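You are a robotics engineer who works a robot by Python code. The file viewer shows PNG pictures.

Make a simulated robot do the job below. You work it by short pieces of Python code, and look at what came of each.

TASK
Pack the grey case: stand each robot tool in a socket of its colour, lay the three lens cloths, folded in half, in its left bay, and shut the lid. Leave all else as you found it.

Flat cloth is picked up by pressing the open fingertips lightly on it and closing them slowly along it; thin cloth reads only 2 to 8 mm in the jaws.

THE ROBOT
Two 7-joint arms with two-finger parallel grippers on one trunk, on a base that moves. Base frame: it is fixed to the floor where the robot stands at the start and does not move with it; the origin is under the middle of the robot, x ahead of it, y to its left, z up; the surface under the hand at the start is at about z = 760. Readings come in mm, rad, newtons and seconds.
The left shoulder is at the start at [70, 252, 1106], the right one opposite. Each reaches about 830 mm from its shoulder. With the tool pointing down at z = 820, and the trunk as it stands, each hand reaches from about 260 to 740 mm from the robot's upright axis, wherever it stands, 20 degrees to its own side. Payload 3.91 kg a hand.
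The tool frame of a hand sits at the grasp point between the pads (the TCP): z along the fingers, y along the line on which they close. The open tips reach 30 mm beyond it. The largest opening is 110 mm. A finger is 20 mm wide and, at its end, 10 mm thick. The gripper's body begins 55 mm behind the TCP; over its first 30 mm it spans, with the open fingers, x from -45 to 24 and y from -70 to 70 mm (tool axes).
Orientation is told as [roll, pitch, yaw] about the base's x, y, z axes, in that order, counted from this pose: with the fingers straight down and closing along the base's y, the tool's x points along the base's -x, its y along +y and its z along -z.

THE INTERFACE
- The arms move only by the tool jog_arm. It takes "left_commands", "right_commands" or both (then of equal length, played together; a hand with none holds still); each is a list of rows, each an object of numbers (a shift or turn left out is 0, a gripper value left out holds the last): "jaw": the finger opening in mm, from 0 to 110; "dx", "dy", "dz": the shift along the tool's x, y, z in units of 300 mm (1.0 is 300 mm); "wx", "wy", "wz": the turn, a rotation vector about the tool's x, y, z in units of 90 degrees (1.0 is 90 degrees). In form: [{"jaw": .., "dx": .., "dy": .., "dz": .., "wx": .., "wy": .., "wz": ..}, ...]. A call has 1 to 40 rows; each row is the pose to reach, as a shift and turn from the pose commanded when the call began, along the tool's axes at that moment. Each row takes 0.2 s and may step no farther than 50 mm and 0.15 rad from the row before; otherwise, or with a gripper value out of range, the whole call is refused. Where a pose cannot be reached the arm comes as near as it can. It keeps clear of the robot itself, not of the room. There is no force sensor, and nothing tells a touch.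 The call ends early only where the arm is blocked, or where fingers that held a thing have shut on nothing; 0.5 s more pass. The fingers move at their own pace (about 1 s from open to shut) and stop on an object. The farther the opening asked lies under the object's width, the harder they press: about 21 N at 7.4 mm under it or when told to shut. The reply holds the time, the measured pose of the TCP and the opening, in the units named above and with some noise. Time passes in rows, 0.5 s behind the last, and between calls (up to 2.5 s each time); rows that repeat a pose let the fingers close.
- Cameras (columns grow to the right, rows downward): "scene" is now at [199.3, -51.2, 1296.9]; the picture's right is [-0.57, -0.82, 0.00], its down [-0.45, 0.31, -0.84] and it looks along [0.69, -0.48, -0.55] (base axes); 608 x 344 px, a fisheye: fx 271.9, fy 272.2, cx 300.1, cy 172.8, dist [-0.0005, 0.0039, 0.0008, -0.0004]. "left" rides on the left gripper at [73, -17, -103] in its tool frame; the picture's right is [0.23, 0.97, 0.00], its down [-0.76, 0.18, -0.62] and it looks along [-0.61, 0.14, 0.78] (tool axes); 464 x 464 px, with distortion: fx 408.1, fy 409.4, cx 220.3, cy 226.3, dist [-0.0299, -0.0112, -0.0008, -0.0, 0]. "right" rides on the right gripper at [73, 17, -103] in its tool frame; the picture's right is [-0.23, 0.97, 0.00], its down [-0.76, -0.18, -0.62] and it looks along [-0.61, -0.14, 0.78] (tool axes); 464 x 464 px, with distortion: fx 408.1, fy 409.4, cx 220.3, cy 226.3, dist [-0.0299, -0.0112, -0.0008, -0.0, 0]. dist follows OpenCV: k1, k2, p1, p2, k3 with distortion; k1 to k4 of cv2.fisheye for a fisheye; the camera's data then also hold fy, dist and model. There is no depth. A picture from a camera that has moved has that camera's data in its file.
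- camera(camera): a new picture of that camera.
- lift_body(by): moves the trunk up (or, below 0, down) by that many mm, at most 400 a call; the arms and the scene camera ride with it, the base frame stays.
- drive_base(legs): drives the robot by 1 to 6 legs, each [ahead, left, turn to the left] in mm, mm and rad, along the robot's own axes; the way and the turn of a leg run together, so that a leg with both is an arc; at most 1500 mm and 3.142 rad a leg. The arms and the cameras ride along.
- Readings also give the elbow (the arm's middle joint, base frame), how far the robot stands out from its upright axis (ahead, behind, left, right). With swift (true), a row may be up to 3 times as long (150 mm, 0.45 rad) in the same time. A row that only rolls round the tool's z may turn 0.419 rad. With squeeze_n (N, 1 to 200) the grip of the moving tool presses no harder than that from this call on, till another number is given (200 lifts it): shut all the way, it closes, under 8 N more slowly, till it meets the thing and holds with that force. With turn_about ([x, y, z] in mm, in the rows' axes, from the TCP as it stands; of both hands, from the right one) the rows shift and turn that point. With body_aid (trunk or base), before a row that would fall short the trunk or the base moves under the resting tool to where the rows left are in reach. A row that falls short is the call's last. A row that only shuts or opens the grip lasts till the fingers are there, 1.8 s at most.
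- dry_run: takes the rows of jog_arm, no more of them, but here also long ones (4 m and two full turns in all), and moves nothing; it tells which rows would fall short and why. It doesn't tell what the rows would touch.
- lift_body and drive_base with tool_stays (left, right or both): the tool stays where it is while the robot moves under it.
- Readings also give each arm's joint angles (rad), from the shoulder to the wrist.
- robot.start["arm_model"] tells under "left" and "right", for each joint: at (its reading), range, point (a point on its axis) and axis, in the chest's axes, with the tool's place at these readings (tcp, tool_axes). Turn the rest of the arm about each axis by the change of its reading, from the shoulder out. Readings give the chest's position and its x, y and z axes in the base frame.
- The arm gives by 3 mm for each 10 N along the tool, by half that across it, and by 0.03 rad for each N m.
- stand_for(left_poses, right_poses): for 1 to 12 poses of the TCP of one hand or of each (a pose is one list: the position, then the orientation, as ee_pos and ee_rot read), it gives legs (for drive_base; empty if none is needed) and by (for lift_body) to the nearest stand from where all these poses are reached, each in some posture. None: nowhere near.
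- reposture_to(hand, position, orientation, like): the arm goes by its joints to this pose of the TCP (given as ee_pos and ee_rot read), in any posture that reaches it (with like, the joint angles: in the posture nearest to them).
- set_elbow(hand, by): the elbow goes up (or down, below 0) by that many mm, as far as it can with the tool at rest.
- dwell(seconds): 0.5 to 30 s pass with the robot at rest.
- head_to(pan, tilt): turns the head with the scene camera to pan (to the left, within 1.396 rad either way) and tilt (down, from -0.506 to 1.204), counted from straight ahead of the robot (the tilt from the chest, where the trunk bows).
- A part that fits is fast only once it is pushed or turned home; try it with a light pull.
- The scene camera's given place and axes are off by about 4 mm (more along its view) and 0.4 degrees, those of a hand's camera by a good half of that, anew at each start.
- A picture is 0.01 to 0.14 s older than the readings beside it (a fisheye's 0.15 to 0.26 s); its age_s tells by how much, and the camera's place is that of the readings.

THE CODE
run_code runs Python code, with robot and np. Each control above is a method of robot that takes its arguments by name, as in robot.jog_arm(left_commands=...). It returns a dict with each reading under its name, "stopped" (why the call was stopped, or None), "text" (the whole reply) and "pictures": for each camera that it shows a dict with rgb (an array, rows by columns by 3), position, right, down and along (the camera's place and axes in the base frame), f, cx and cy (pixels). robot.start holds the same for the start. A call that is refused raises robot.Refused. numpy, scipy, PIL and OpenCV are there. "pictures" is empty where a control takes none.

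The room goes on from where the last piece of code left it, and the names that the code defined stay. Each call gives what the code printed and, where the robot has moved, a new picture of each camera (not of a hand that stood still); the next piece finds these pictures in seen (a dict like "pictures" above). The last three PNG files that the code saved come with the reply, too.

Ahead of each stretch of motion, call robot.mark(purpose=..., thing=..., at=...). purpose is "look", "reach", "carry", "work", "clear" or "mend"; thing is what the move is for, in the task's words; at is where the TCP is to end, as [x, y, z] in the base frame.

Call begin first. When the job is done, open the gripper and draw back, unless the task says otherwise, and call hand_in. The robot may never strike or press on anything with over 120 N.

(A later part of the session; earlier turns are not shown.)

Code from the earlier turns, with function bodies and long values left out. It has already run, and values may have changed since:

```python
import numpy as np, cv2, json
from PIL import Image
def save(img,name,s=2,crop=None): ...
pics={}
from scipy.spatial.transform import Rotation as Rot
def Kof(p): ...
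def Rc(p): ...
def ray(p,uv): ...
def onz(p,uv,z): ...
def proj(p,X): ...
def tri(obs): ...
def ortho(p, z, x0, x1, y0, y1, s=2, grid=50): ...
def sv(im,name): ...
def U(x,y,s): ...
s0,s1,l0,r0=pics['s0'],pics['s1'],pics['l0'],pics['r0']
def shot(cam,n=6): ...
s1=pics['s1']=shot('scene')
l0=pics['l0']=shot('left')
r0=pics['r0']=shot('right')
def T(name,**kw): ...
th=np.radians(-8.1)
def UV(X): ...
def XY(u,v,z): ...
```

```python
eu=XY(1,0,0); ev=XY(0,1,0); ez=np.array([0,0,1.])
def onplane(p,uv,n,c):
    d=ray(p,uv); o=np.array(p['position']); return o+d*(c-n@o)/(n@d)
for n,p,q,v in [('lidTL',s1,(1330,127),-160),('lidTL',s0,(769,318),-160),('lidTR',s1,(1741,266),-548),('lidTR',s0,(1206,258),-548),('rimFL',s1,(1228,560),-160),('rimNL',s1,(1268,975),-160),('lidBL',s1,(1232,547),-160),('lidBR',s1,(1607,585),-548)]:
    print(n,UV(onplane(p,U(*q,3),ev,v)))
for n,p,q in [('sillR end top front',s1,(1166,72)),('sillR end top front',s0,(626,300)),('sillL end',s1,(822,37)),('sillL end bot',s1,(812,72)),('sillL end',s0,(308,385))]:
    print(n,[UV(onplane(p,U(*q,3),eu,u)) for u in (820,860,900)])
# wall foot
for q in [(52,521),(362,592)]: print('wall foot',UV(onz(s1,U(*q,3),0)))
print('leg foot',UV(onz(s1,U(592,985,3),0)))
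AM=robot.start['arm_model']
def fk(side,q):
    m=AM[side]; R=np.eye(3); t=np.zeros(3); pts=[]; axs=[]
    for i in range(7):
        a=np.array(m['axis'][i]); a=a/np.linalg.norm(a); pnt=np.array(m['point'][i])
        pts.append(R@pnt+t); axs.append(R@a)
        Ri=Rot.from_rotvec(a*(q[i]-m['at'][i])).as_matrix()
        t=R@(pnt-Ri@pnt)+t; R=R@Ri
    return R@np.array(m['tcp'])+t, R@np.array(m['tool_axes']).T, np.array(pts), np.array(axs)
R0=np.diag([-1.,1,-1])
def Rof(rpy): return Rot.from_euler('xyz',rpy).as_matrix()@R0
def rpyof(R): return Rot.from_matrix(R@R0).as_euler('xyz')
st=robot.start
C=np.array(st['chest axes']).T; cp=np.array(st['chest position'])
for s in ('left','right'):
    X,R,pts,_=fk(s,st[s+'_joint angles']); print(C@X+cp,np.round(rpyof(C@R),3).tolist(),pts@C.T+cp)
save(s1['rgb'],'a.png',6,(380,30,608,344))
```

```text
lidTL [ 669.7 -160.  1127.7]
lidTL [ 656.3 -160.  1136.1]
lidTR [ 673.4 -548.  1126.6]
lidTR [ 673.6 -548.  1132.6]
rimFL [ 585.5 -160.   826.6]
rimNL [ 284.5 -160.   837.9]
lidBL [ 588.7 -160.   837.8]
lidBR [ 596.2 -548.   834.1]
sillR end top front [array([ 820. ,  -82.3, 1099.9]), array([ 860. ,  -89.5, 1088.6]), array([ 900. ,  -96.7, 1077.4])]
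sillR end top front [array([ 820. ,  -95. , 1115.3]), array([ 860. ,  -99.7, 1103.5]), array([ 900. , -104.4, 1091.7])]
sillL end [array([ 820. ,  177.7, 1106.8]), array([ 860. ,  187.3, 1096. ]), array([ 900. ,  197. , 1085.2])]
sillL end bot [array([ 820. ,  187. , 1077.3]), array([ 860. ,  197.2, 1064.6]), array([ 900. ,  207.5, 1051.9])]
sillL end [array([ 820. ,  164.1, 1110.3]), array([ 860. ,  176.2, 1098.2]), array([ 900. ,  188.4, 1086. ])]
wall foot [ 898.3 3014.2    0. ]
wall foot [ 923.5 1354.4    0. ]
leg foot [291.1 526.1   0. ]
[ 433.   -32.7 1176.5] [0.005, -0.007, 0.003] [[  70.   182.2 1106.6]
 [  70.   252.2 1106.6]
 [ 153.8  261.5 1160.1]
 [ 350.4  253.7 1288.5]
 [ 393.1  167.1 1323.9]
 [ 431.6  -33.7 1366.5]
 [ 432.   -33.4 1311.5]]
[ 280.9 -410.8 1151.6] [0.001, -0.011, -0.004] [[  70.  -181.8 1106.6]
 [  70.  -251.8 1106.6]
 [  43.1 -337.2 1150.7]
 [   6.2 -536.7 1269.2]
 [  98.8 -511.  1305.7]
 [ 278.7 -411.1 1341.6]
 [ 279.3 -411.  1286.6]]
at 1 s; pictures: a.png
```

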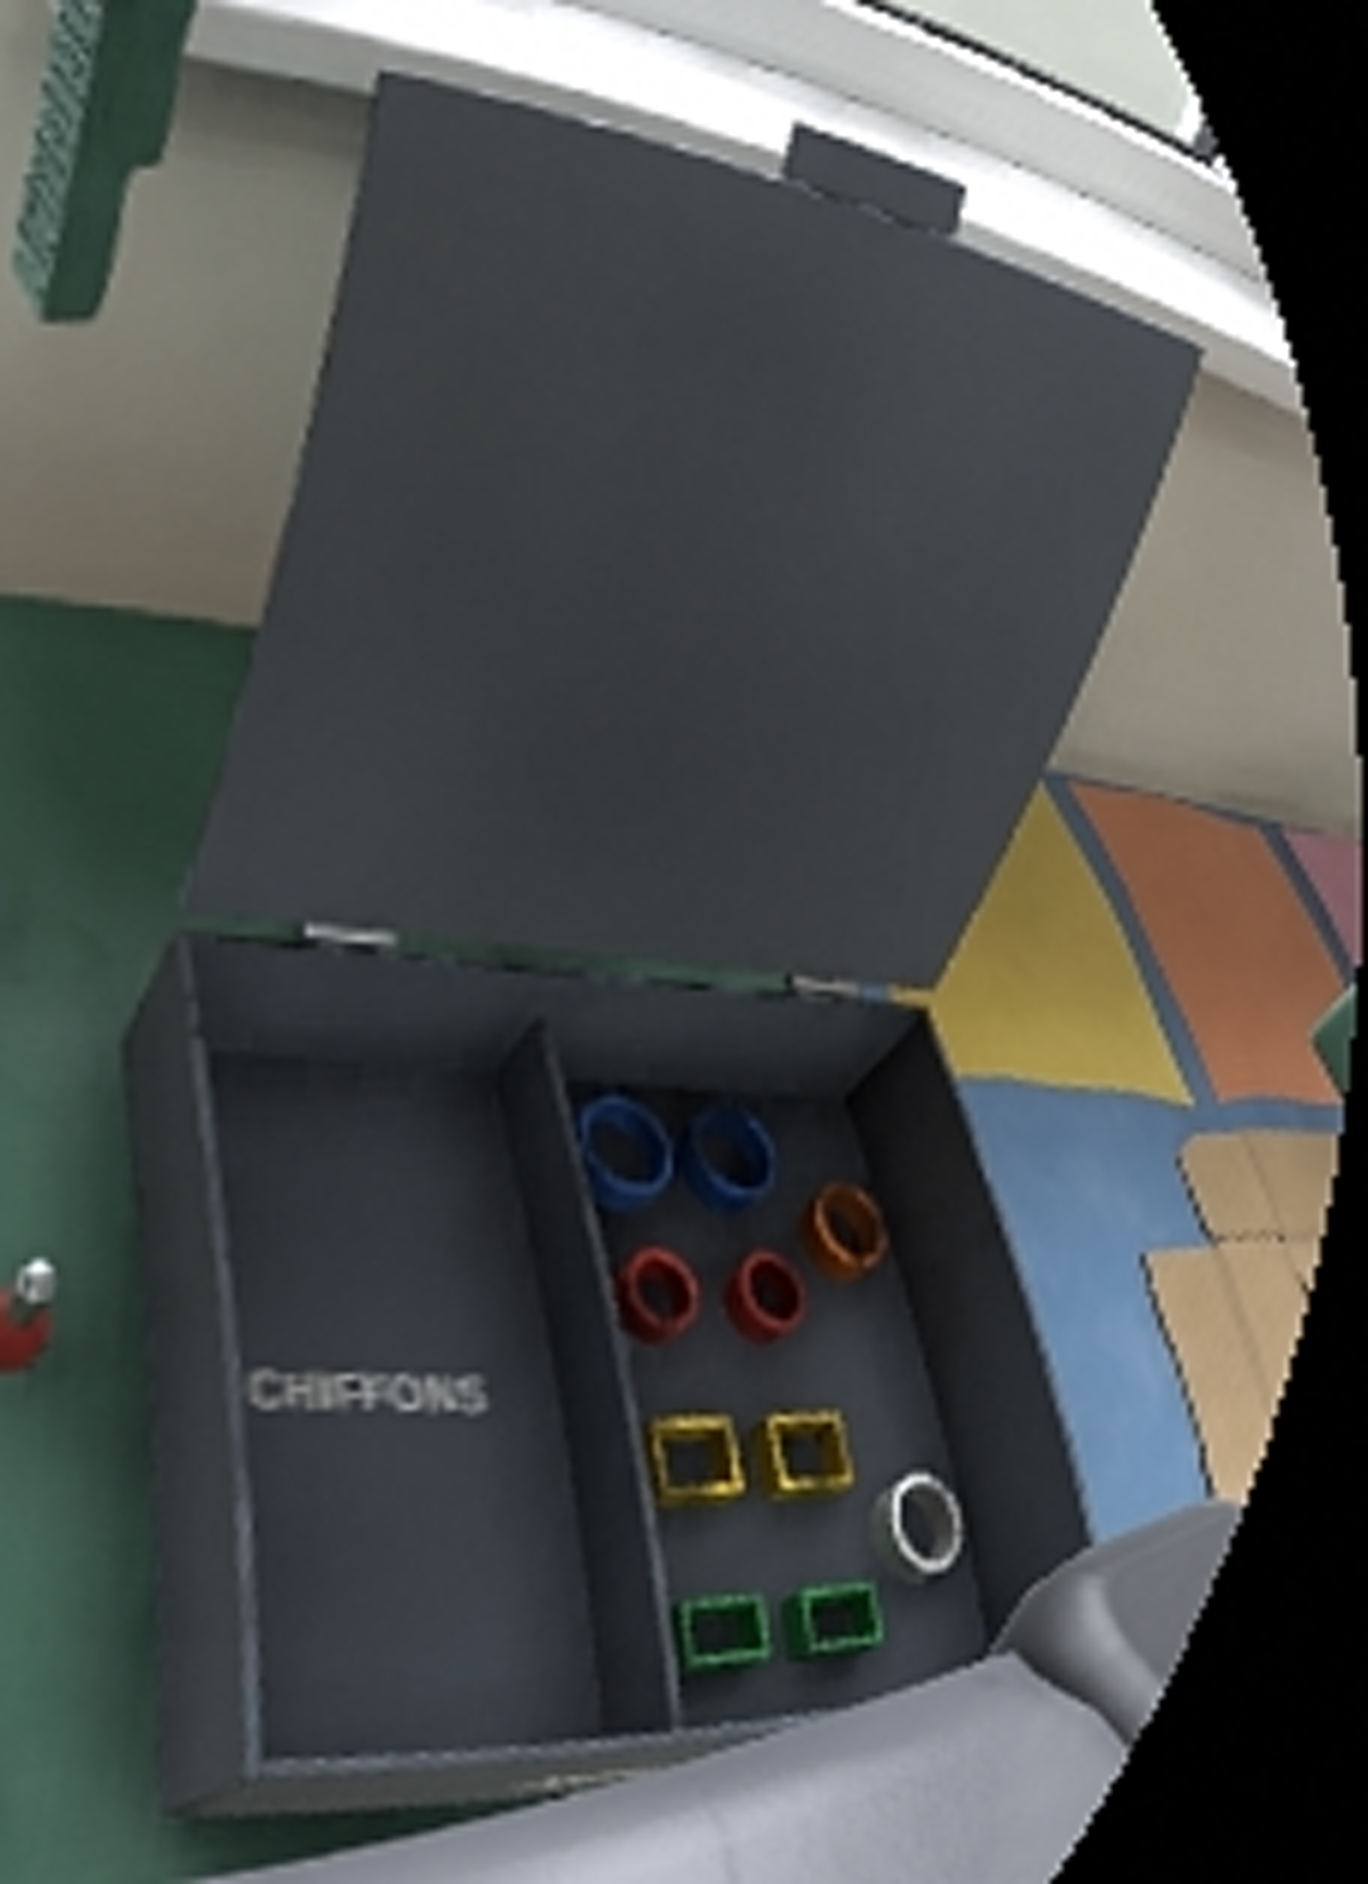

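```python
state=dict(robot.start)
def cur(side): return np.array(state[side+'_ee_pos'],float),Rof(state[side+'_ee_rot'])
def row(p0,R_0,p,R,jaw=None):
    d=R_0.T@(np.array(p,float)-p0)/300; w=Rot.from_matrix(R_0.T@R).as_rotvec()/(np.pi/2)
    o=dict(dx=float(d[0]),dy=float(d[1]),dz=float(d[2]),wx=float(w[0]),wy=float(w[1]),wz=float(w[2]))
    if jaw is not None: o['jaw']=float(jaw)
    return o
p0,Rr0=cur('right')
for X in [(650,-252,820),(720,-252,820),(780,-252,820),(850,-252,820),(920,-252,820),(1000,-252,820),(683,95,820),(763,135,820),(820,113,820),(295,-120,820)]:
    r=robot.dry_run(right_commands=[row(p0,Rr0,X,Rof([0,0,0]))])
    print(X,r['text'])
print(r.keys())
```

```text
(650, -252, 820) right hand would fall short: row 1 (row 1: joint 1, 2 at its end (1 is at the shoulder); short by 29.0 mm and 0.0 rad; another posture of the arm reaches the last pose; with body_aid the robot looks for a place from which the rows are in reach)
(720, -252, 820) right hand would fall short: row 1 (row 1: joint 2 at its end (1 is at the shoulder); short by 100.0 mm and 0.0 rad; the last pose is in reach with the trunk moved by -50.0 mm; with body_aid the robot looks for a place from which the rows are in reach)
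(780, -252, 820) right hand would fall short: row 1 (row 1: joint 2 at its end (1 is at the shoulder); short by 161.0 mm and 0.0 rad; no clear posture reaches the last pose from here; it does with the base 100.0 mm ahead and 0.0 to the left and the trunk moved by -150.0; with body_aid the robot looks for a place from which the rows are in reach)
(850, -252, 820) right hand would fall short: row 1 (row 1: joint 2 at its end (1 is at the shoulder); short by 231.0 mm and 0.0 rad; no clear posture reaches the last pose from here; it does with the base 200.0 mm ahead and 0.0 to the left; with body_aid the robot looks for a place from which the rows are in reach)
(920, -252, 820) right hand would fall short: row 1 (row 1: joint 2 at its end (1 is at the shoulder); short by 303.0 mm and 0.0 rad; no clear posture reaches the last pose from here; it does with the base 300.0 mm ahead and 0.0 to the left; with body_aid the robot looks for a place from which the rows are in reach)
(1000, -252, 820) right hand would fall short: row 1 (row 1: joint 2 at its end (1 is at the shoulder); short by 383.0 mm and 0.0 rad; no clear posture reaches the last pose from here; it does with the base 300.0 mm ahead and 0.0 to the left and the trunk moved by -300.0; with body_aid the robot looks for a place from which the rows are in reach)
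(683, 95, 820) right hand would fall short: row 1 (row 1: joint 2 at its end (1 is at the shoulder); short by 328.0 mm and 0.0 rad; no clear posture reaches the last pose from here; it does with the base 71.0 mm ahead and 71.0 to the left and the trunk moved by -150.0; with body_aid the robot looks for a place from which the rows are in reach)
(763, 135, 820) right hand would fall short: row 1 (row 1: joint 2 at its end (1 is at the shoulder); short by 409.0 mm and 0.0 rad; no clear posture reaches the last pose from here; it does with the base 141.0 mm ahead and 141.0 to the left and the trunk moved by -150.0; with body_aid the robot looks for a place from which the rows are in reach)
(820, 113, 820) right hand would fall short: row 1 (row 1: joint 2 at its end (1 is at the shoulder); short by 427.0 mm and 0.0 rad; no clear posture reaches the last pose from here; it does with the base 300.0 mm ahead and 0.0 to the left; with body_aid the robot looks for a place from which the rows are in reach)
(295, -120, 820) right hand would fall short: row 1 (row 1: joint 4 at its end (1 is at the shoulder); short by 295.0 mm and 0.0 rad; another posture of the arm reaches the last pose; with body_aid the robot looks for a place from which the rows are in reach)
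dict_keys(['stopped', 'text', 'right hand would fall short', 'pictures'])
at 1 s; pictures: scene
```

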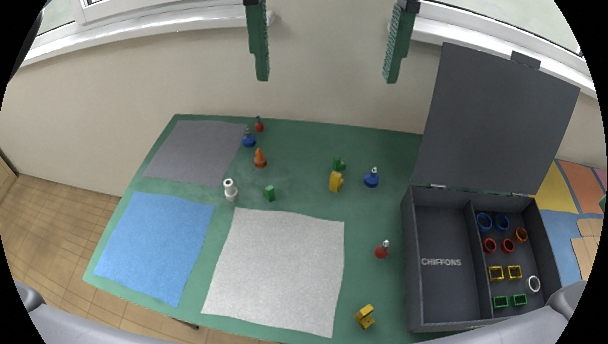

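```python
def chest_of(st=None):
    st=st or state
    return np.array(st['chest axes']).T, np.array(st['chest position'],float)
def chest_at(x,y,h,dz=0):
    Rz=Rot.from_euler('z',h).as_matrix(); C0=np.array(robot.start['chest axes']).T
    return Rz@C0, np.array([x,y,0])+Rz@np.array([53,0,1116.4+dz])
def ik(side,X,R,q0,ch=None,reg=0.0,qn=None):
    C,cp=ch or chest_of()
    Xc=C.T@(np.array(X,float)-cp); Rcc=C.T@R
    rg=np.array(AM[side]['range']); mid=rg.mean(1); hw=(rg[:,1]-rg[:,0])/2
    q=np.clip(np.array(q0,float),rg[:,0]+.01,rg[:,1]-.01)
    for it in range(80):
        x,Rq,pts,axs=fk(side,q)
        e=np.r_[(Xc-x)/200,Rot.from_matrix(Rcc@Rq.T).as_rotvec()]
        J=np.r_[np.cross(axs,x-pts).T/200,axs.T]
        Jp=J.T@np.linalg.inv(J@J.T+1e-3*np.eye(6))
        dq=Jp@e
        if reg:
            g=-((q-mid)/hw)**5/hw*reg
            if qn is not None: g+=0.1*(np.array(qn)-q)
            dq+=(np.eye(7)-Jp@J)@g
        n=np.abs(dq).max()
        if n>0.3: dq*=0.3/n
        q=np.clip(q+dq,rg[:,0],rg[:,1])
        if n<1e-4: break
    x,Rq,pts,axs=fk(side,q)
    err=np.linalg.norm(Xc-x)+200*np.linalg.norm(Rot.from_matrix(Rcc@Rq.T).as_rotvec())
    return q,err,C@pts[3]+cp,np.minimum(q-rg[:,0],rg[:,1]-q).min()
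def iks(side,X,R,ch=None,n=30,seed=0):
    rg=np.array(AM[side]['range']); rs=np.random.RandomState(seed); out=[]
    for i in range(n):
        q,e,el,m=ik(side,X,R,rs.uniform(rg[:,0],rg[:,1]),ch,reg=0.3)
        if e<2 and not any(np.abs(q-o[0]).max()<0.3 for o in out): out.append((q,e,el,m))
    return sorted(out,key=lambda o:-o[3])
def fq(q): return np.round(q,2).tolist()
for X,rpy in [((295,-120,900),(0,0,0)),((430,-170,820),(0,0,0)),((620,-175,820),(0,-0.25,0)),((670,-100,820),(0,-0.25,0.3)),((480,-457,830),(0,-0.25,-0.14)),((280,-430,830),(0,0,-0.14)),((295,-550,830),(0,0,-0.14))]:
    print(X)
    for q,e,el,m in iks('right',X,Rof(rpy),n=16)[:4]: print('   ',fq(q),el,round(m,2))
```

```text
(295, -120, 900)
    [2.13, 0.62, -1.69, 2.5, 1.53, -1.48, 1.88] [ 358.1 -420.8 1117.9] 0.02
    [2.16, 0.62, -1.71, 2.5, -1.61, 1.46, -1.27] [ 358.2 -420.2 1124.6] 0.02
(430, -170, 820)
    [1.85, 0.76, -1.61, 2.06, 1.33, -1.48, 1.32] [ 325.8 -458.3 1046.3] 0.45
    [1.92, 0.75, -1.69, 2.06, -1.79, 1.43, -1.81] [ 329.5 -457.5 1060.6] 0.45
    [-0.86, 2.49, 1.02, 2.06, 1.51, -1.12, 1.38] [ 347.2 -434.3 1146.4] 0.08
    [-0.85, 2.49, 1.0, 2.06, -1.63, 1.11, -1.77] [ 347.6 -433.1 1148.9] 0.07
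(620, -175, 820)
    [1.93, 0.54, -1.65, 1.45, -1.89, 1.25, -2.17] [ 367. -398. 1060.] 0.76
    [1.75, 0.53, -1.37, 1.45, 1.09, -1.41, 0.91] [ 357.2 -395.5 1014.1] 0.6
    [1.34, 0.29, -0.65, 1.45, 0.57, -1.76, 0.59] [ 325.3 -331.1  906. ] 0.24
(670, -100, 820)
    [1.76, 0.26, -1.29, 1.07, 1.09, -1.36, 0.48] [ 385.  -307.9 1010. ] 0.64
    [1.54, 0.13, -0.81, 1.07, 0.68, -1.57, 0.31] [ 366.1 -274.1  953.2] 0.44
    [1.96, 0.27, -1.7, 1.07, -1.73, 1.16, -2.59] [ 396.  -312.1 1063.7] 0.41
(480, -457, 830)
    [1.0, 1.26, -0.57, 1.89, 1.15, -1.39, 0.62] [ 146.5 -564.2 1015.6] 0.62
    [1.76, 1.38, -1.49, 1.89, -1.87, 1.17, -2.43] [ 157.9 -573.1 1079.9] 0.57
    [1.29, 1.35, -0.94, 1.89, -1.93, 1.28, -2.47] [ 151.3 -570.8 1048.8] 0.53
    [2.45, -0.18, 2.28, 1.89, 1.69, 0.85, 1.57] [ 386.7 -213.6 1206.5] 0.22
(280, -430, 830)
    [-0.46, 1.23, 0.75, 2.4, 1.26, -1.54, 0.71] [   6.7 -572.5 1037.2] 0.11
    [2.5, -0.16, 2.26, 2.4, 1.73, 0.85, 1.13] [ 381.1 -222.9 1225.3] 0.11
    [-0.51, 1.25, 0.79, 2.4, -1.87, 1.52, -2.42] [   8.2 -574.3 1044.4] 0.11
    [0.51, 2.0, -0.63, 2.4, -1.73, 0.84, -2.25] [  94.6 -562.  1228.5] 0.11
(295, -550, 830)
    [-0.49, 1.16, 0.91, 2.05, 1.32, -1.56, 0.29] [ -13.1 -566.6 1031.1] 0.45
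    [2.11, -0.02, 1.87, 2.05, 1.69, 1.3, 1.24] [ 403.5 -274.1 1105.9] 0.38
    [2.1, -0.02, 1.86, 2.05, -1.45, -1.3, -1.91] [ 403.5 -273.9 1105.1] 0.38
    [1.7, -0.08, 1.56, 2.05, 1.92, 1.73, 1.34] [ 379.8 -255.7  981.2] 0.28
at 1 s; pictures: none, as the robot has not moved
```

```python
from scipy.spatial.transform import Slerp
cmd={s:[np.array(state[s+'_ee_pos'],float),Rof(state[s+'_ee_rot'])] for s in ('left','right')}
jawc={'left':110.,'right':110.}
def upd(r):
    for k,v in r.items():
        if k not in ('pictures','text'): state[k]=v
def brief(r,sides=('left','right')):
    print('t',r.get('t'),'stopped:',r.get('stopped'))
    for s in sides:
        print(' ',s,r[s+'_ee_pos'],r[s+'_ee_rot'],'open',r[s+'_opening'],'q',fq(r[s+'_joint angles']),'elb',r[s+'_elbow'])
    print('  base',r['robot x, y, heading'],'chest',r['chest position'],'out',r['stands out'])
def dense(side,wps,n=40):
    # wps: list of dict(p,R,jaw,r,v) ; returns dense samples per segment with rounded corners
    P_=[cmd[side][0]]+[np.array(w['p'],float) for w in wps]
    Rs=[cmd[side][1]]; Js=[jawc[side]]
    for w in wps:
        Rs.append(w.get('R',Rs[-1])); Js.append(w.get('jaw',Js[-1]))
    m=len(wps); s=np.linspace(0,m,m*n+1)
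    pos=np.stack([np.interp(s,np.arange(m+1),[p[i] for p in P_]) for i in range(3)],1)
    for k in range(1,m):
        r_=wps[k-1].get('r',40)
        if r_<=0: continue
        La=np.linalg.norm(P_[k]-P_[k-1]); Lb=np.linalg.norm(P_[k+1]-P_[k])
        if La<1e-3 or Lb<1e-3: continue
        fa=min(r_/La,0.5); fb=min(r_/Lb,0.5)
        A=P_[k]+(P_[k-1]-P_[k])*fa; B=P_[k]+(P_[k+1]-P_[k])*fb
        idx=np.where((s>=k-fa)&(s<=k+fb))[0]
        t=np.where(s[idx]<k,0.5*(s[idx]-(k-fa))/fa,0.5+0.5*(s[idx]-k)/fb)[:,None]
        pos[idx]=(1-t)**2*A+2*t*(1-t)*P_[k]+t*t*B
    sl=Slerp(np.arange(m+1),Rot.from_matrix(np.array(Rs)))
    vv=np.array([wps[min(int(x),m-1)].get('v',46) for x in s[:-1]])
    return s,pos,sl,np.array(Js),vv
def plan(left=None,right=None,acc=18.):
    D={k:dense(k,w,120) for k,w in (('left',left),('right',right)) if w}
    assert len({len(d[0]) for d in D.values()})==1
    s=list(D.values())[0][0]; dl=np.zeros(len(s)-1); vm=np.full(len(s)-1,46.)
    for k,(s,pos,sl,Js,vv) in D.items():
        Rr=sl(s); dr=(Rr[:-1].inv()*Rr[1:]).magnitude()
        dl=np.maximum(dl,np.maximum(np.linalg.norm(np.diff(pos,axis=0),axis=1),dr*330)); vm=np.minimum(vm,vv)
    dl=np.maximum(dl,1e-4)
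    v=np.r_[3,np.minimum(vm[:-1],vm[1:]),3.]
    for i in range(len(dl)): v[i+1]=min(v[i+1],np.sqrt(v[i]**2+2*acc*dl[i]))
    for i in range(len(dl)-1,-1,-1): v[i]=min(v[i],np.sqrt(v[i+1]**2+2*acc*dl[i]))
    t=np.r_[0,np.cumsum(dl/(0.5*(v[:-1]+v[1:])))]
    N=max(1,int(np.ceil(t[-1]))); ss=np.interp(np.arange(1,N+1)*t[-1]/N,t,s); ss[-1]=s[-1]
    out={}
    for k,(s,pos,sl,Js,vv) in D.items():
        out[k]=[(np.array([np.interp(x,s,pos[:,i]) for i in range(3)]),sl(x).as_matrix(),float(Js[min(int(np.ceil(x-1e-9)),len(Js)-1)])) for x in ss]
    return out
def rows_of(pl,a=0,b=None):
    return {k+'_commands':[row(cmd[k][0],cmd[k][1],p,R,j) for p,R,j in v[a:b]] for k,v in pl.items()}
def dry(pl):
    n=len(list(pl.values())[0])
    idx=np.unique(np.round(np.linspace(0,n-1,min(n,40))).astype(int))
    r=robot.dry_run(**rows_of({k:[v[i] for i in idx] for k,v in pl.items()})); print(n,'rows; dry:',r['text']); return 'short' not in r['text'].replace('no row would fall short','').replace('none would fall short','')
def run(pl,**kw):
    n=len(list(pl.values())[0])
    for a in range(0,n,40):
        r=robot.jog_arm(**rows_of(pl,a,a+40),**kw); upd(r)
        for k,v in pl.items():
            p,R,j=v[min(a+40,n)-1]; jawc[k]=j
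            if r['stopped'] or np.linalg.norm(p-np.array(r[k+'_ee_pos']))>12:
                print('!!',r['text']); cmd[k]=list(cur(k))
            else: cmd[k]=[p,R]
        if r['stopped']: break
    brief(r,pl.keys()); return r
def W(p,R=None,jaw=None,r=40,v=46):
    d=dict(p=np.array(p,float),r=r,v=v)
    if R is not None: d['R']=R if np.ndim(R)==2 else Rof(R)
    if jaw is not None: d['jaw']=jaw
    return d
def track(side,pl,q=None,ch=None):
    q=np.array(state[side+'_joint angles']) if q is None else q; mm=9; em=0
    for p,R,j in pl[side]:
        q,e,el,m=ik(side,p,R,q,ch); mm=min(mm,m); em=max(em,e)
    print('track',side,fq(q),'elbow',el,'min margin',round(mm,2),'max err',round(em,1)); return q
pl=plan(left=[W((400,400,1030),(0,0,0))])
dry(pl); track('left',pl)
for q,e,el,m in iks('left',(400,400,1030),Rof((0,0,0)),n=16)[:6]: print('   ',fq(q),el,round(m,2))
for q,e,el,m in iks('right',(420,-170,890),Rof((0,0,0)),n=16)[:3]: print('   ',fq(q),el,round(m,2))
print(tri([(s1,U(1143,760,3)),(r0,U(1100,200,2.5))]))
```

```text
13 rows; dry: every row is in reach
track left [2.44, 1.38, -1.6, 2.07, -1.35, 1.82, -2.42] elbow [ 157.7  573.1 1138.7] min margin 0.19 max err 0.0
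    [0.26, 1.98, 0.38, 2.07, -1.17, 1.47, -2.53] [ 132.5  552.9 1238.3] 0.44
    [0.29, 2.01, 0.34, 2.07, 1.99, -1.44, 0.6] [ 131.1  549.2 1247.2] 0.44
    [2.23, 1.37, -1.37, 2.07, -1.37, 1.86, -2.41] [ 162.   572.9 1126.4] 0.15
    [2.06, 0.78, -1.63, 2.14, 1.52, -1.51, 1.37] [ 328.1 -464.1 1098.9] 0.37
    [2.1, 0.78, -1.68, 2.14, -1.61, 1.49, -1.77] [ 328.6 -463.6 1107.3] 0.37
    [-0.71, 2.44, 1.08, 2.14, 1.66, -1.21, 1.36] [ 330.4 -445.8 1185.9] 0.12
(array([ 434.3, -169.8,  757.3]), [array([-0. , -0.5]), array([-0.1, -0.9])])
at 1 s; pictures: scene
```

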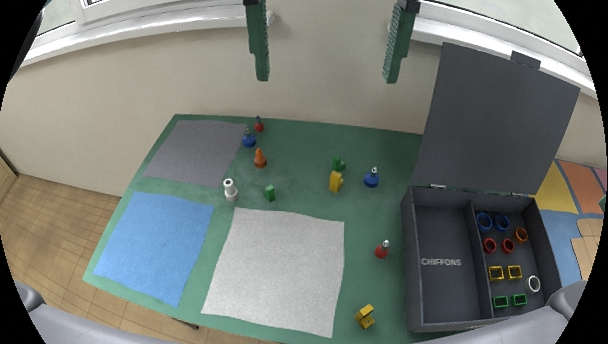

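```python
robot.mark(purpose="clear", thing="left hand out of the way of the robot tools", at=[400,330,1050])
pl=plan(left=[W((400,330,1050),(0,0,0))]); run(pl)
pics['l1']=shot('left',4)
tgt=np.array([418.,-170,895]); rp=[0,0,th]
q,e,el,m=ik('right',tgt,Rof(rp),[1.85,0.76,-1.61,2.06,1.33,-1.48,1.32],reg=0.1); print(fq(q),el)
robot.mark(purpose="reach", thing="near red robot tool", at=tgt.tolist())
r=robot.reposture_to(hand='right',position=tgt.tolist(),orientation=rp,like=q.tolist()); upd(r); brief(r)
cmd['right']=[tgt,Rof(rp)]
pics['r1']=shot('right',4)
save(pics['r1']['rgb'],'a.png',2.5); save(pics['l1']['rgb'],'b.png',2.5)
```

```text
t 4.0 stopped: None
  left [400.1, 330.5, 1050.1] [0.0, 0.004, 0.0] open 110.0 q [2.46, 1.22, -1.57, 2.12, -1.26, 1.81, -2.2] elb [203.1, 554.1, 1159.9]
  base [-1.3, 1.9, -0.002] chest [52.6, 0.3, 1116.3] out [450.0, 300.0, 620.0, 620.0]
[2.06, 0.78, -1.62, 2.15, 1.53, -1.52, 1.51] [ 327.5 -464.7 1100.6]
t 7.5 stopped: None
  left [399.9, 329.7, 1049.8] [0.002, 0.004, 0.0] open 110.0 q [2.44, 1.22, -1.55, 2.12, -1.26, 1.81, -2.19] elb [204.1, 553.1, 1158.9]
  right [418.5, -169.3, 895.2] [-0.002, -0.002, -0.143] open 110.0 q [2.02, 0.78, -1.57, 2.14, 1.51, -1.56, 1.51] elb [327.0, -464.0, 1091.0]
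  base [-1.3, 1.9, -0.002] chest [52.5, 0.2, 1116.7] out [460.0, 300.0, 620.0, 530.0]
at 8 s; pictures: scene, right, left, a.png, b.png
```

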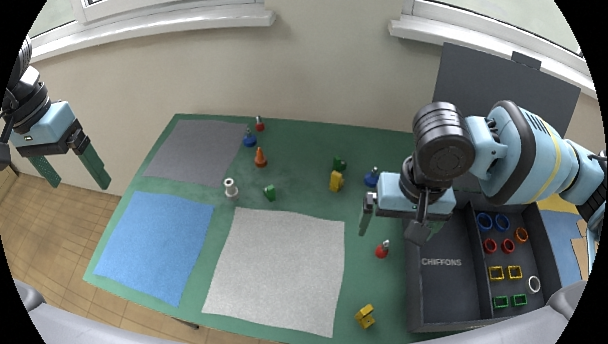

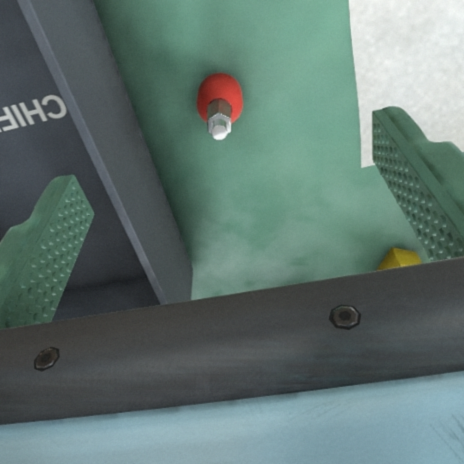

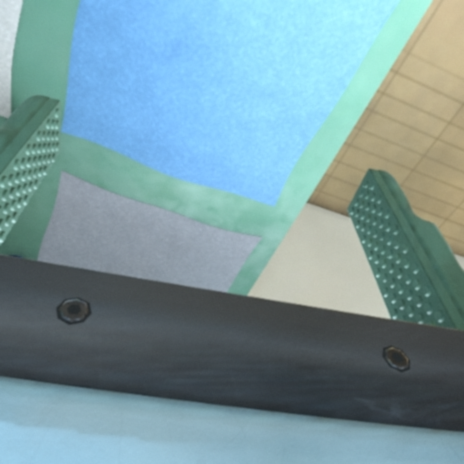

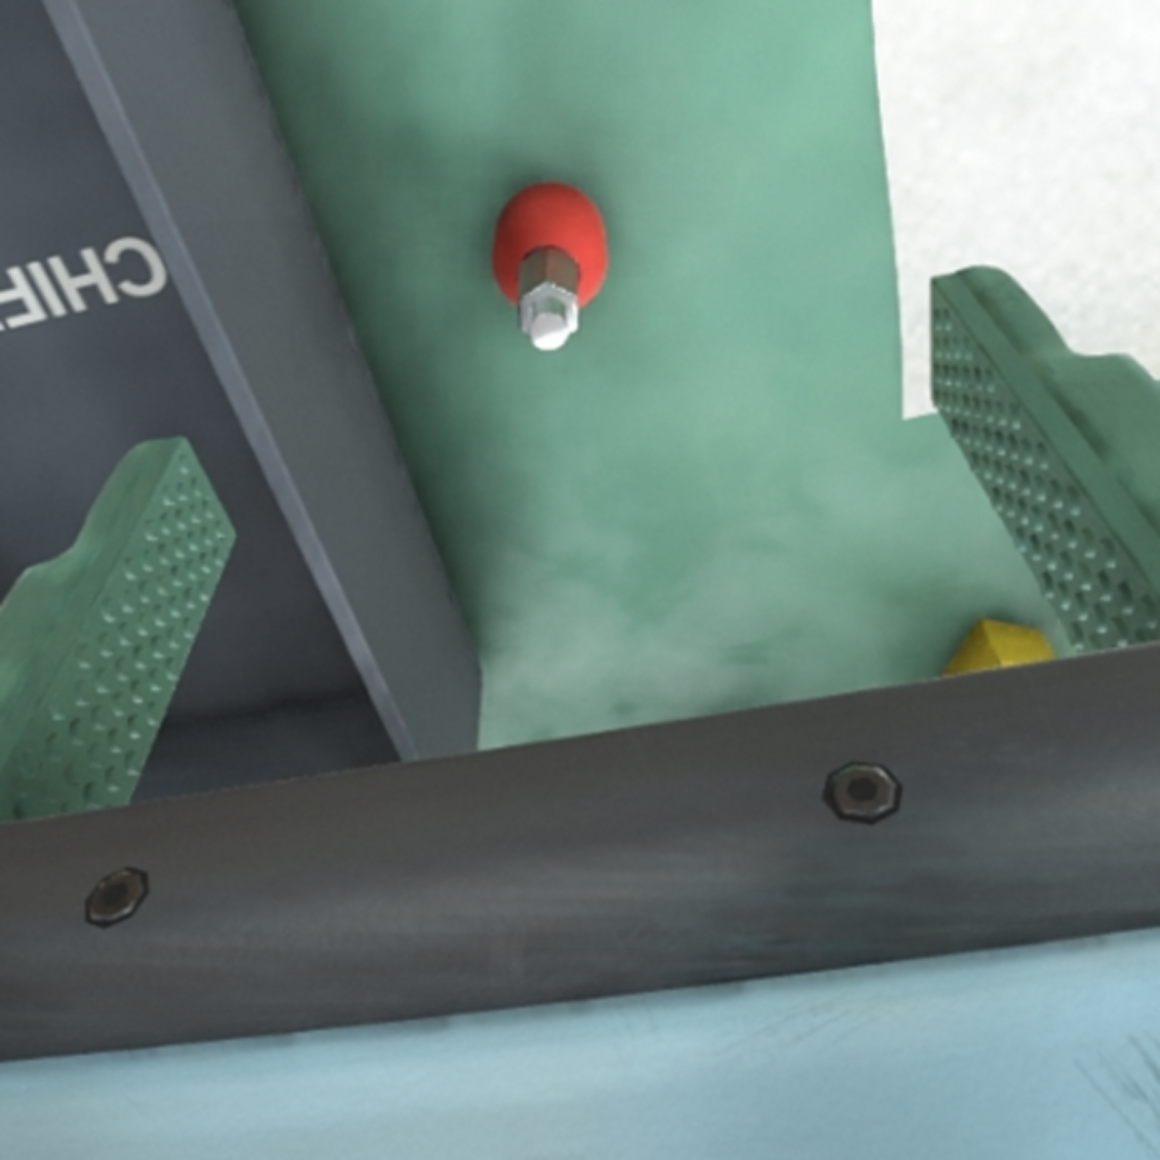

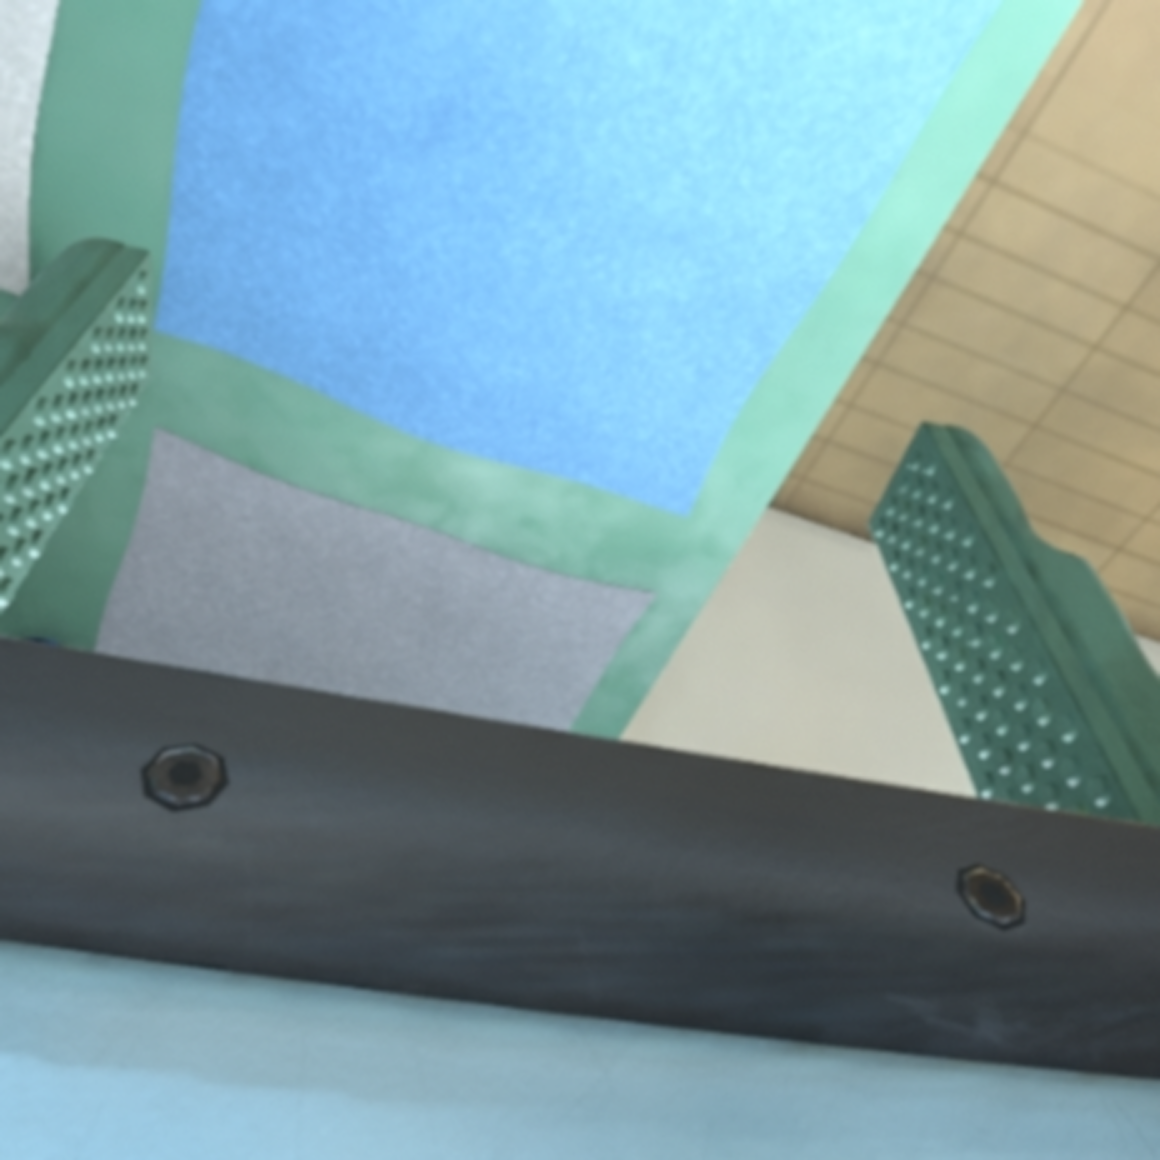

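```python
def tool_cam(side):
    sg=1 if side=='right' else -1
    p=pics['r1' if side=='right' else 'l1']; return p
def to_tool(p,pos,R):
    q=dict(p); q['position']=R.T@(p['position']-pos)
    for k in ('right','down','along'): q[k]=R.T@p[k]
    return q
r1=pics['r1']
tc=to_tool(r1,*cur('right')); print(tc['position'],np.round(Rc(tc).T,3).tolist())
for X in [(10,55,30),(-10,55,30),(10,-55,30),(-10,-55,30)]:
    print(X,(proj(tc,X)+.5)*2.5-.5)
for q,y in [((932,277),55),((932,405),55),((186,437),-55),((236,533),-55)]:
    print(onplane(tc,U(*q,2.5),np.array([0,1.,0]),y), onplane(tc,U(*q,2.5),ez,30))
print('top',tri([(r1,U(548,331,2.5)),(r0,U(1141,234,2.5))]))
print('top',tri([(r1,U(548,331,2.5)),(s1,U(1159,725,3))]))
print('white FR',tri([(r1,U(903,419,2.5)),(s1,U(1032,666,3))]),onz(r1,U(903,419,2.5),761),onz(l0,U(372,96,2.5),761),onz(s1,U(1032,666,3),761))
l1=pics['l1']
print('blue FR',tri([(l1,U(155,328,2.5)),(l0,U(906,312,2.5))]))
print('grey NR',tri([(l1,U(155,429,2.5)),(l0,U(868,390,2.5))]))
print('case corner',onz(r1,U(482,663,2.5),760),UV(onz(r1,U(482,663,2.5),760)))
def cyl(c,r,z0,z1=None,n=48):
    a=np.linspace(0,2*np.pi,n+1); out=[]
    for z in ([z0] if z1 is None else [z0,z1]):
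        out.append(np.stack([c[0]+r*np.cos(a),c[1]+r*np.sin(a),np.full(n+1,z)],1))
    return out
def overlay(p,lines,name,center=None,half=60,s=8,col=(255,255,0),gain=1.0):
    if center is None: x0,y0,x1,y1=0,0,p['rgb'].shape[1],p['rgb'].shape[0]
    else:
        c=proj(p,center) if len(center)==3 else center
        x0=int(max(0,c[0]-half)); y0=int(max(0,c[1]-half)); x1=x0+2*half; y1=y0+2*half
    im=np.clip(p['rgb'][y0:y1,x0:x1].astype(float)*gain,0,255).astype(np.uint8)
    im=cv2.resize(im,None,fx=s,fy=s,interpolation=cv2.INTER_CUBIC)
    for L in lines:
        cc=col
        if isinstance(L,tuple): L,cc=L
        uv=(proj(p,L)-[x0,y0]+.5)*s-.5
        cv2.polylines(im,[np.round(uv*8).astype(np.int32)],False,cc,1,cv2.LINE_AA,3)
    if name: sv(im,name); print(name,'origin',x0,y0,'scale',s)
    return im
ims=[overlay(p,[],None,(431,-171,780),h,600/(2*h)) for p,h in ((r1,50),(r0,25),(s1,15))]
sv(np.hstack([cv2.resize(i,(600,600)) for i in ims]),'a.png')
```

```text
[  74.6   17.  -102.9] [[-0.226, 0.974, -0.0], [-0.762, -0.177, -0.623], [-0.606, -0.141, 0.783]]
(10, 55, 30) [930.7 269.7]
(-10, 55, 30) [931.3 396.8]
(10, -55, 30) [183.4 428.7]
(-10, -55, 30) [237.7 532.7]
[ 9.2 55.  29.4] [ 8.9 55.2 30. ]
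[-11.2  55.   29.7] [-11.4  55.1  30. ]
[  8.8 -55.   29.5] [  8.6 -55.3  30. ]
[ -9.7 -55.   29.5] [-10.  -55.3  30. ]
top (array([ 429.8, -174.8,  812.4]), [array([0. , 0.2]), array([ 0. , -0.1])])
top (array([ 451.6, -182. ,  769.3]), [array([2.3, 3.5]), array([0.3, 1.1])])
white FR (array([ 526.7, -100.7,  736.3]), [array([-0. , -0.9]), array([ 0.1, -0.3])]) [ 510.4 -104.7  761. ] [ 507.  -101.7  761. ] [511.2 -95.9 761. ]
blue FR (array([548.2, 195.2, 759.5]), [array([0.2, 2.2]), array([ 0.1, -1.7])])
grey NR (array([597.9, 194.9, 759.5]), [array([0.2, 1.9]), array([ 0. , -1.5])])
case corner [ 553.  -246.2  760. ] [ 582.2 -165.9  760. ]
at 8 s; pictures: a.png
```

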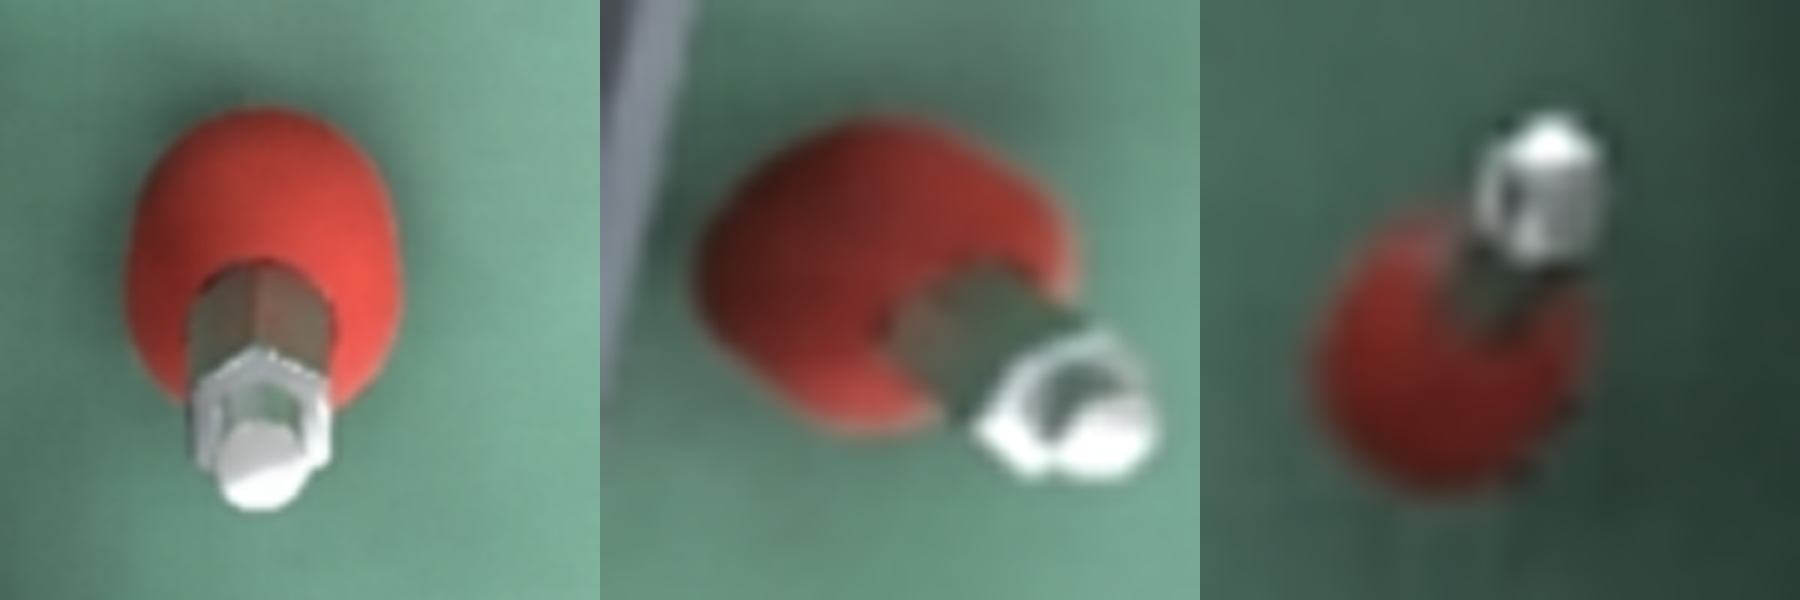

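```python
def hexa(c,af,z,ang):
    a=ang+np.arange(7)*np.pi/3+np.pi/6; r=af/np.sqrt(3)
    return np.stack([c[0]+r*np.cos(a),c[1]+r*np.sin(a),np.full(7,z)],1)
c=(429.8,-174.8)
L=cyl(c,12,760)+cyl(c,12.5,770)+cyl(c,12,780)+[hexa(c,11,783,np.radians(90-21)),hexa(c,11,804,np.radians(90-21))]+cyl(c,3.7,812)
ims=[overlay(p,L,None,(431,-171,780),h,800/(2*h)) for p,h in ((r1,50),(r0,25))]
sv(np.hstack([cv2.resize(i,(800,800)) for i in ims]),'a.png')
save(r0['rgb'],'b.png',7,(60,0,260,200))
```

```text
at 8 s; pictures: a.png, b.png
```

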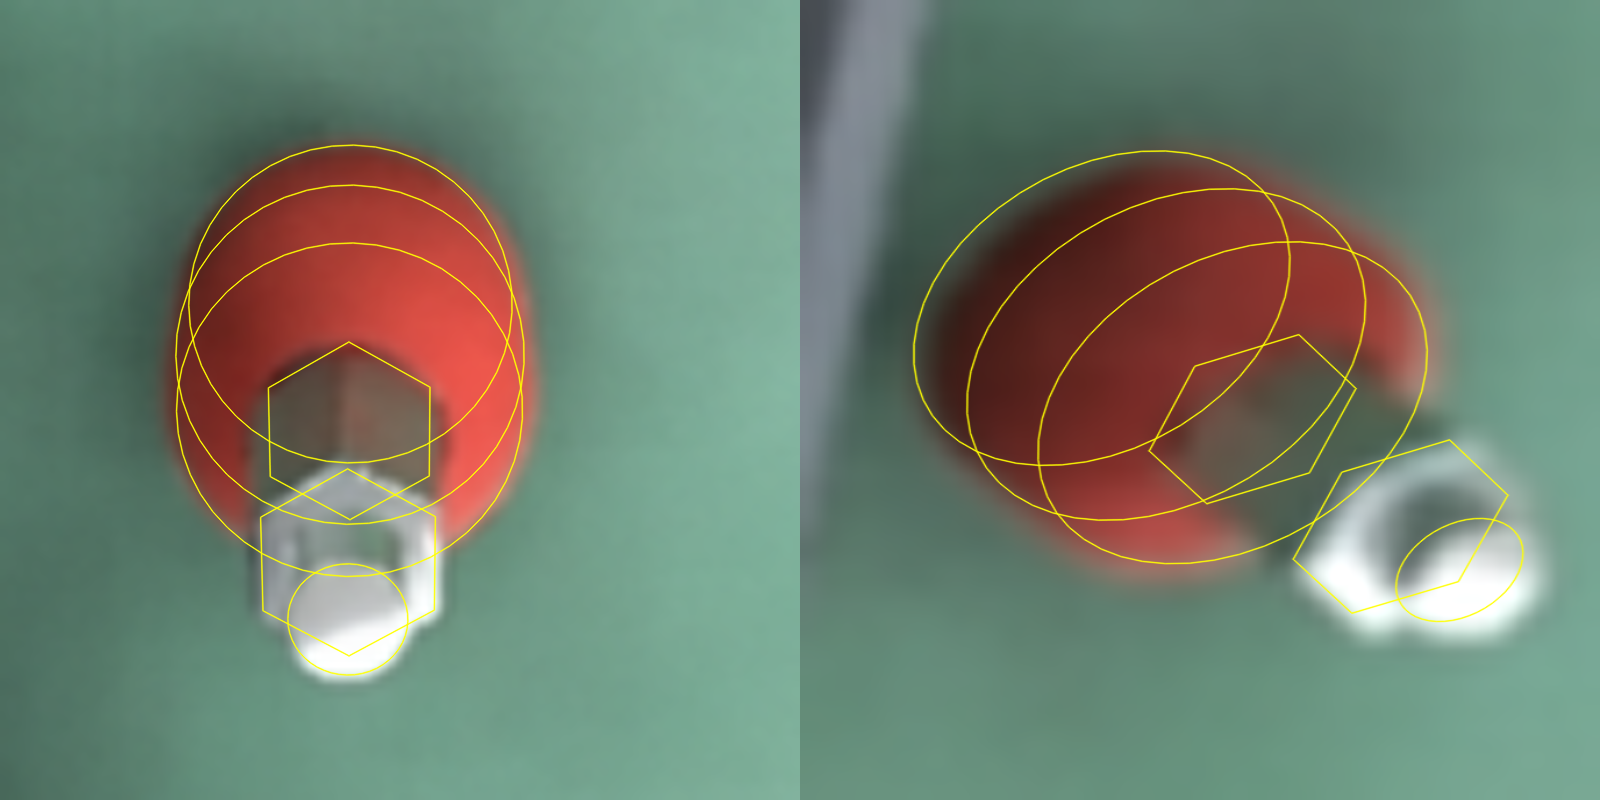

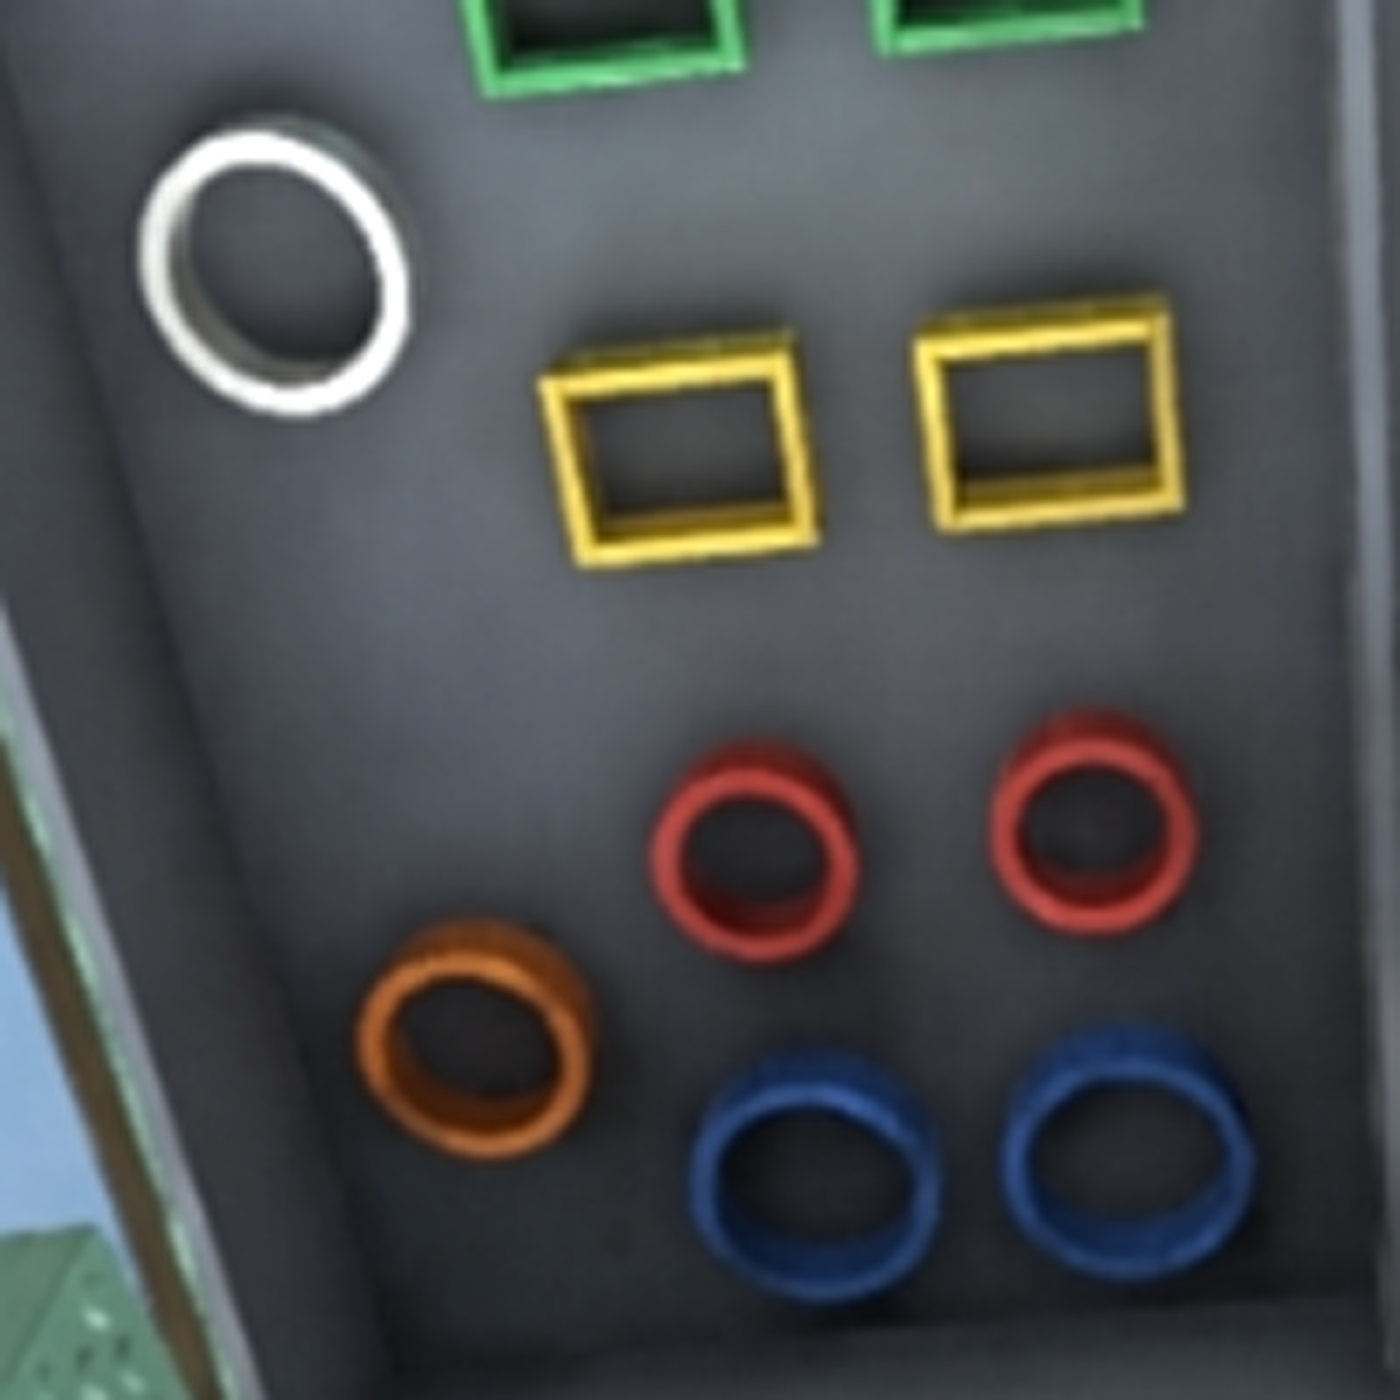

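```python
g=np.array([429.8,-174.8,816]); Rg=Rof((0,0,-0.3))
robot.mark(purpose="reach", thing="near red robot tool", at=g.tolist())
pl=plan(right=[W(g+[0,0,58],Rg,jaw=34,r=10,v=11),W(g,Rg,v=22)]); dry(pl); run(pl)
pics['r2']=shot('right',4)
L=cyl(c,12,760)+cyl(c,13,770)+cyl(c,13,778)+[hexa(c,12.5,783,np.radians(90-21)),hexa(c,12.5,804,np.radians(90-21))]+cyl(c,3.7,812)
overlay(pics['r2'],L,'a.png',(431,-171,790),110,5);
```

```text
9 rows; dry: every row is in reach
t 9.8 stopped: None
  right [429.7, -174.6, 816.4] [-0.002, 0.002, -0.295] open 33.8 q [1.89, 0.76, -1.66, 2.06, 1.34, -1.44, 1.61] elb [325.2, -461.0, 1053.0]
  base [-1.3, 1.9, -0.002] chest [52.6, 0.1, 1116.2] out [480.0, 300.0, 620.0, 530.0]
a.png origin 122 58 scale 5
at 10 s; pictures: scene, right, a.png
```

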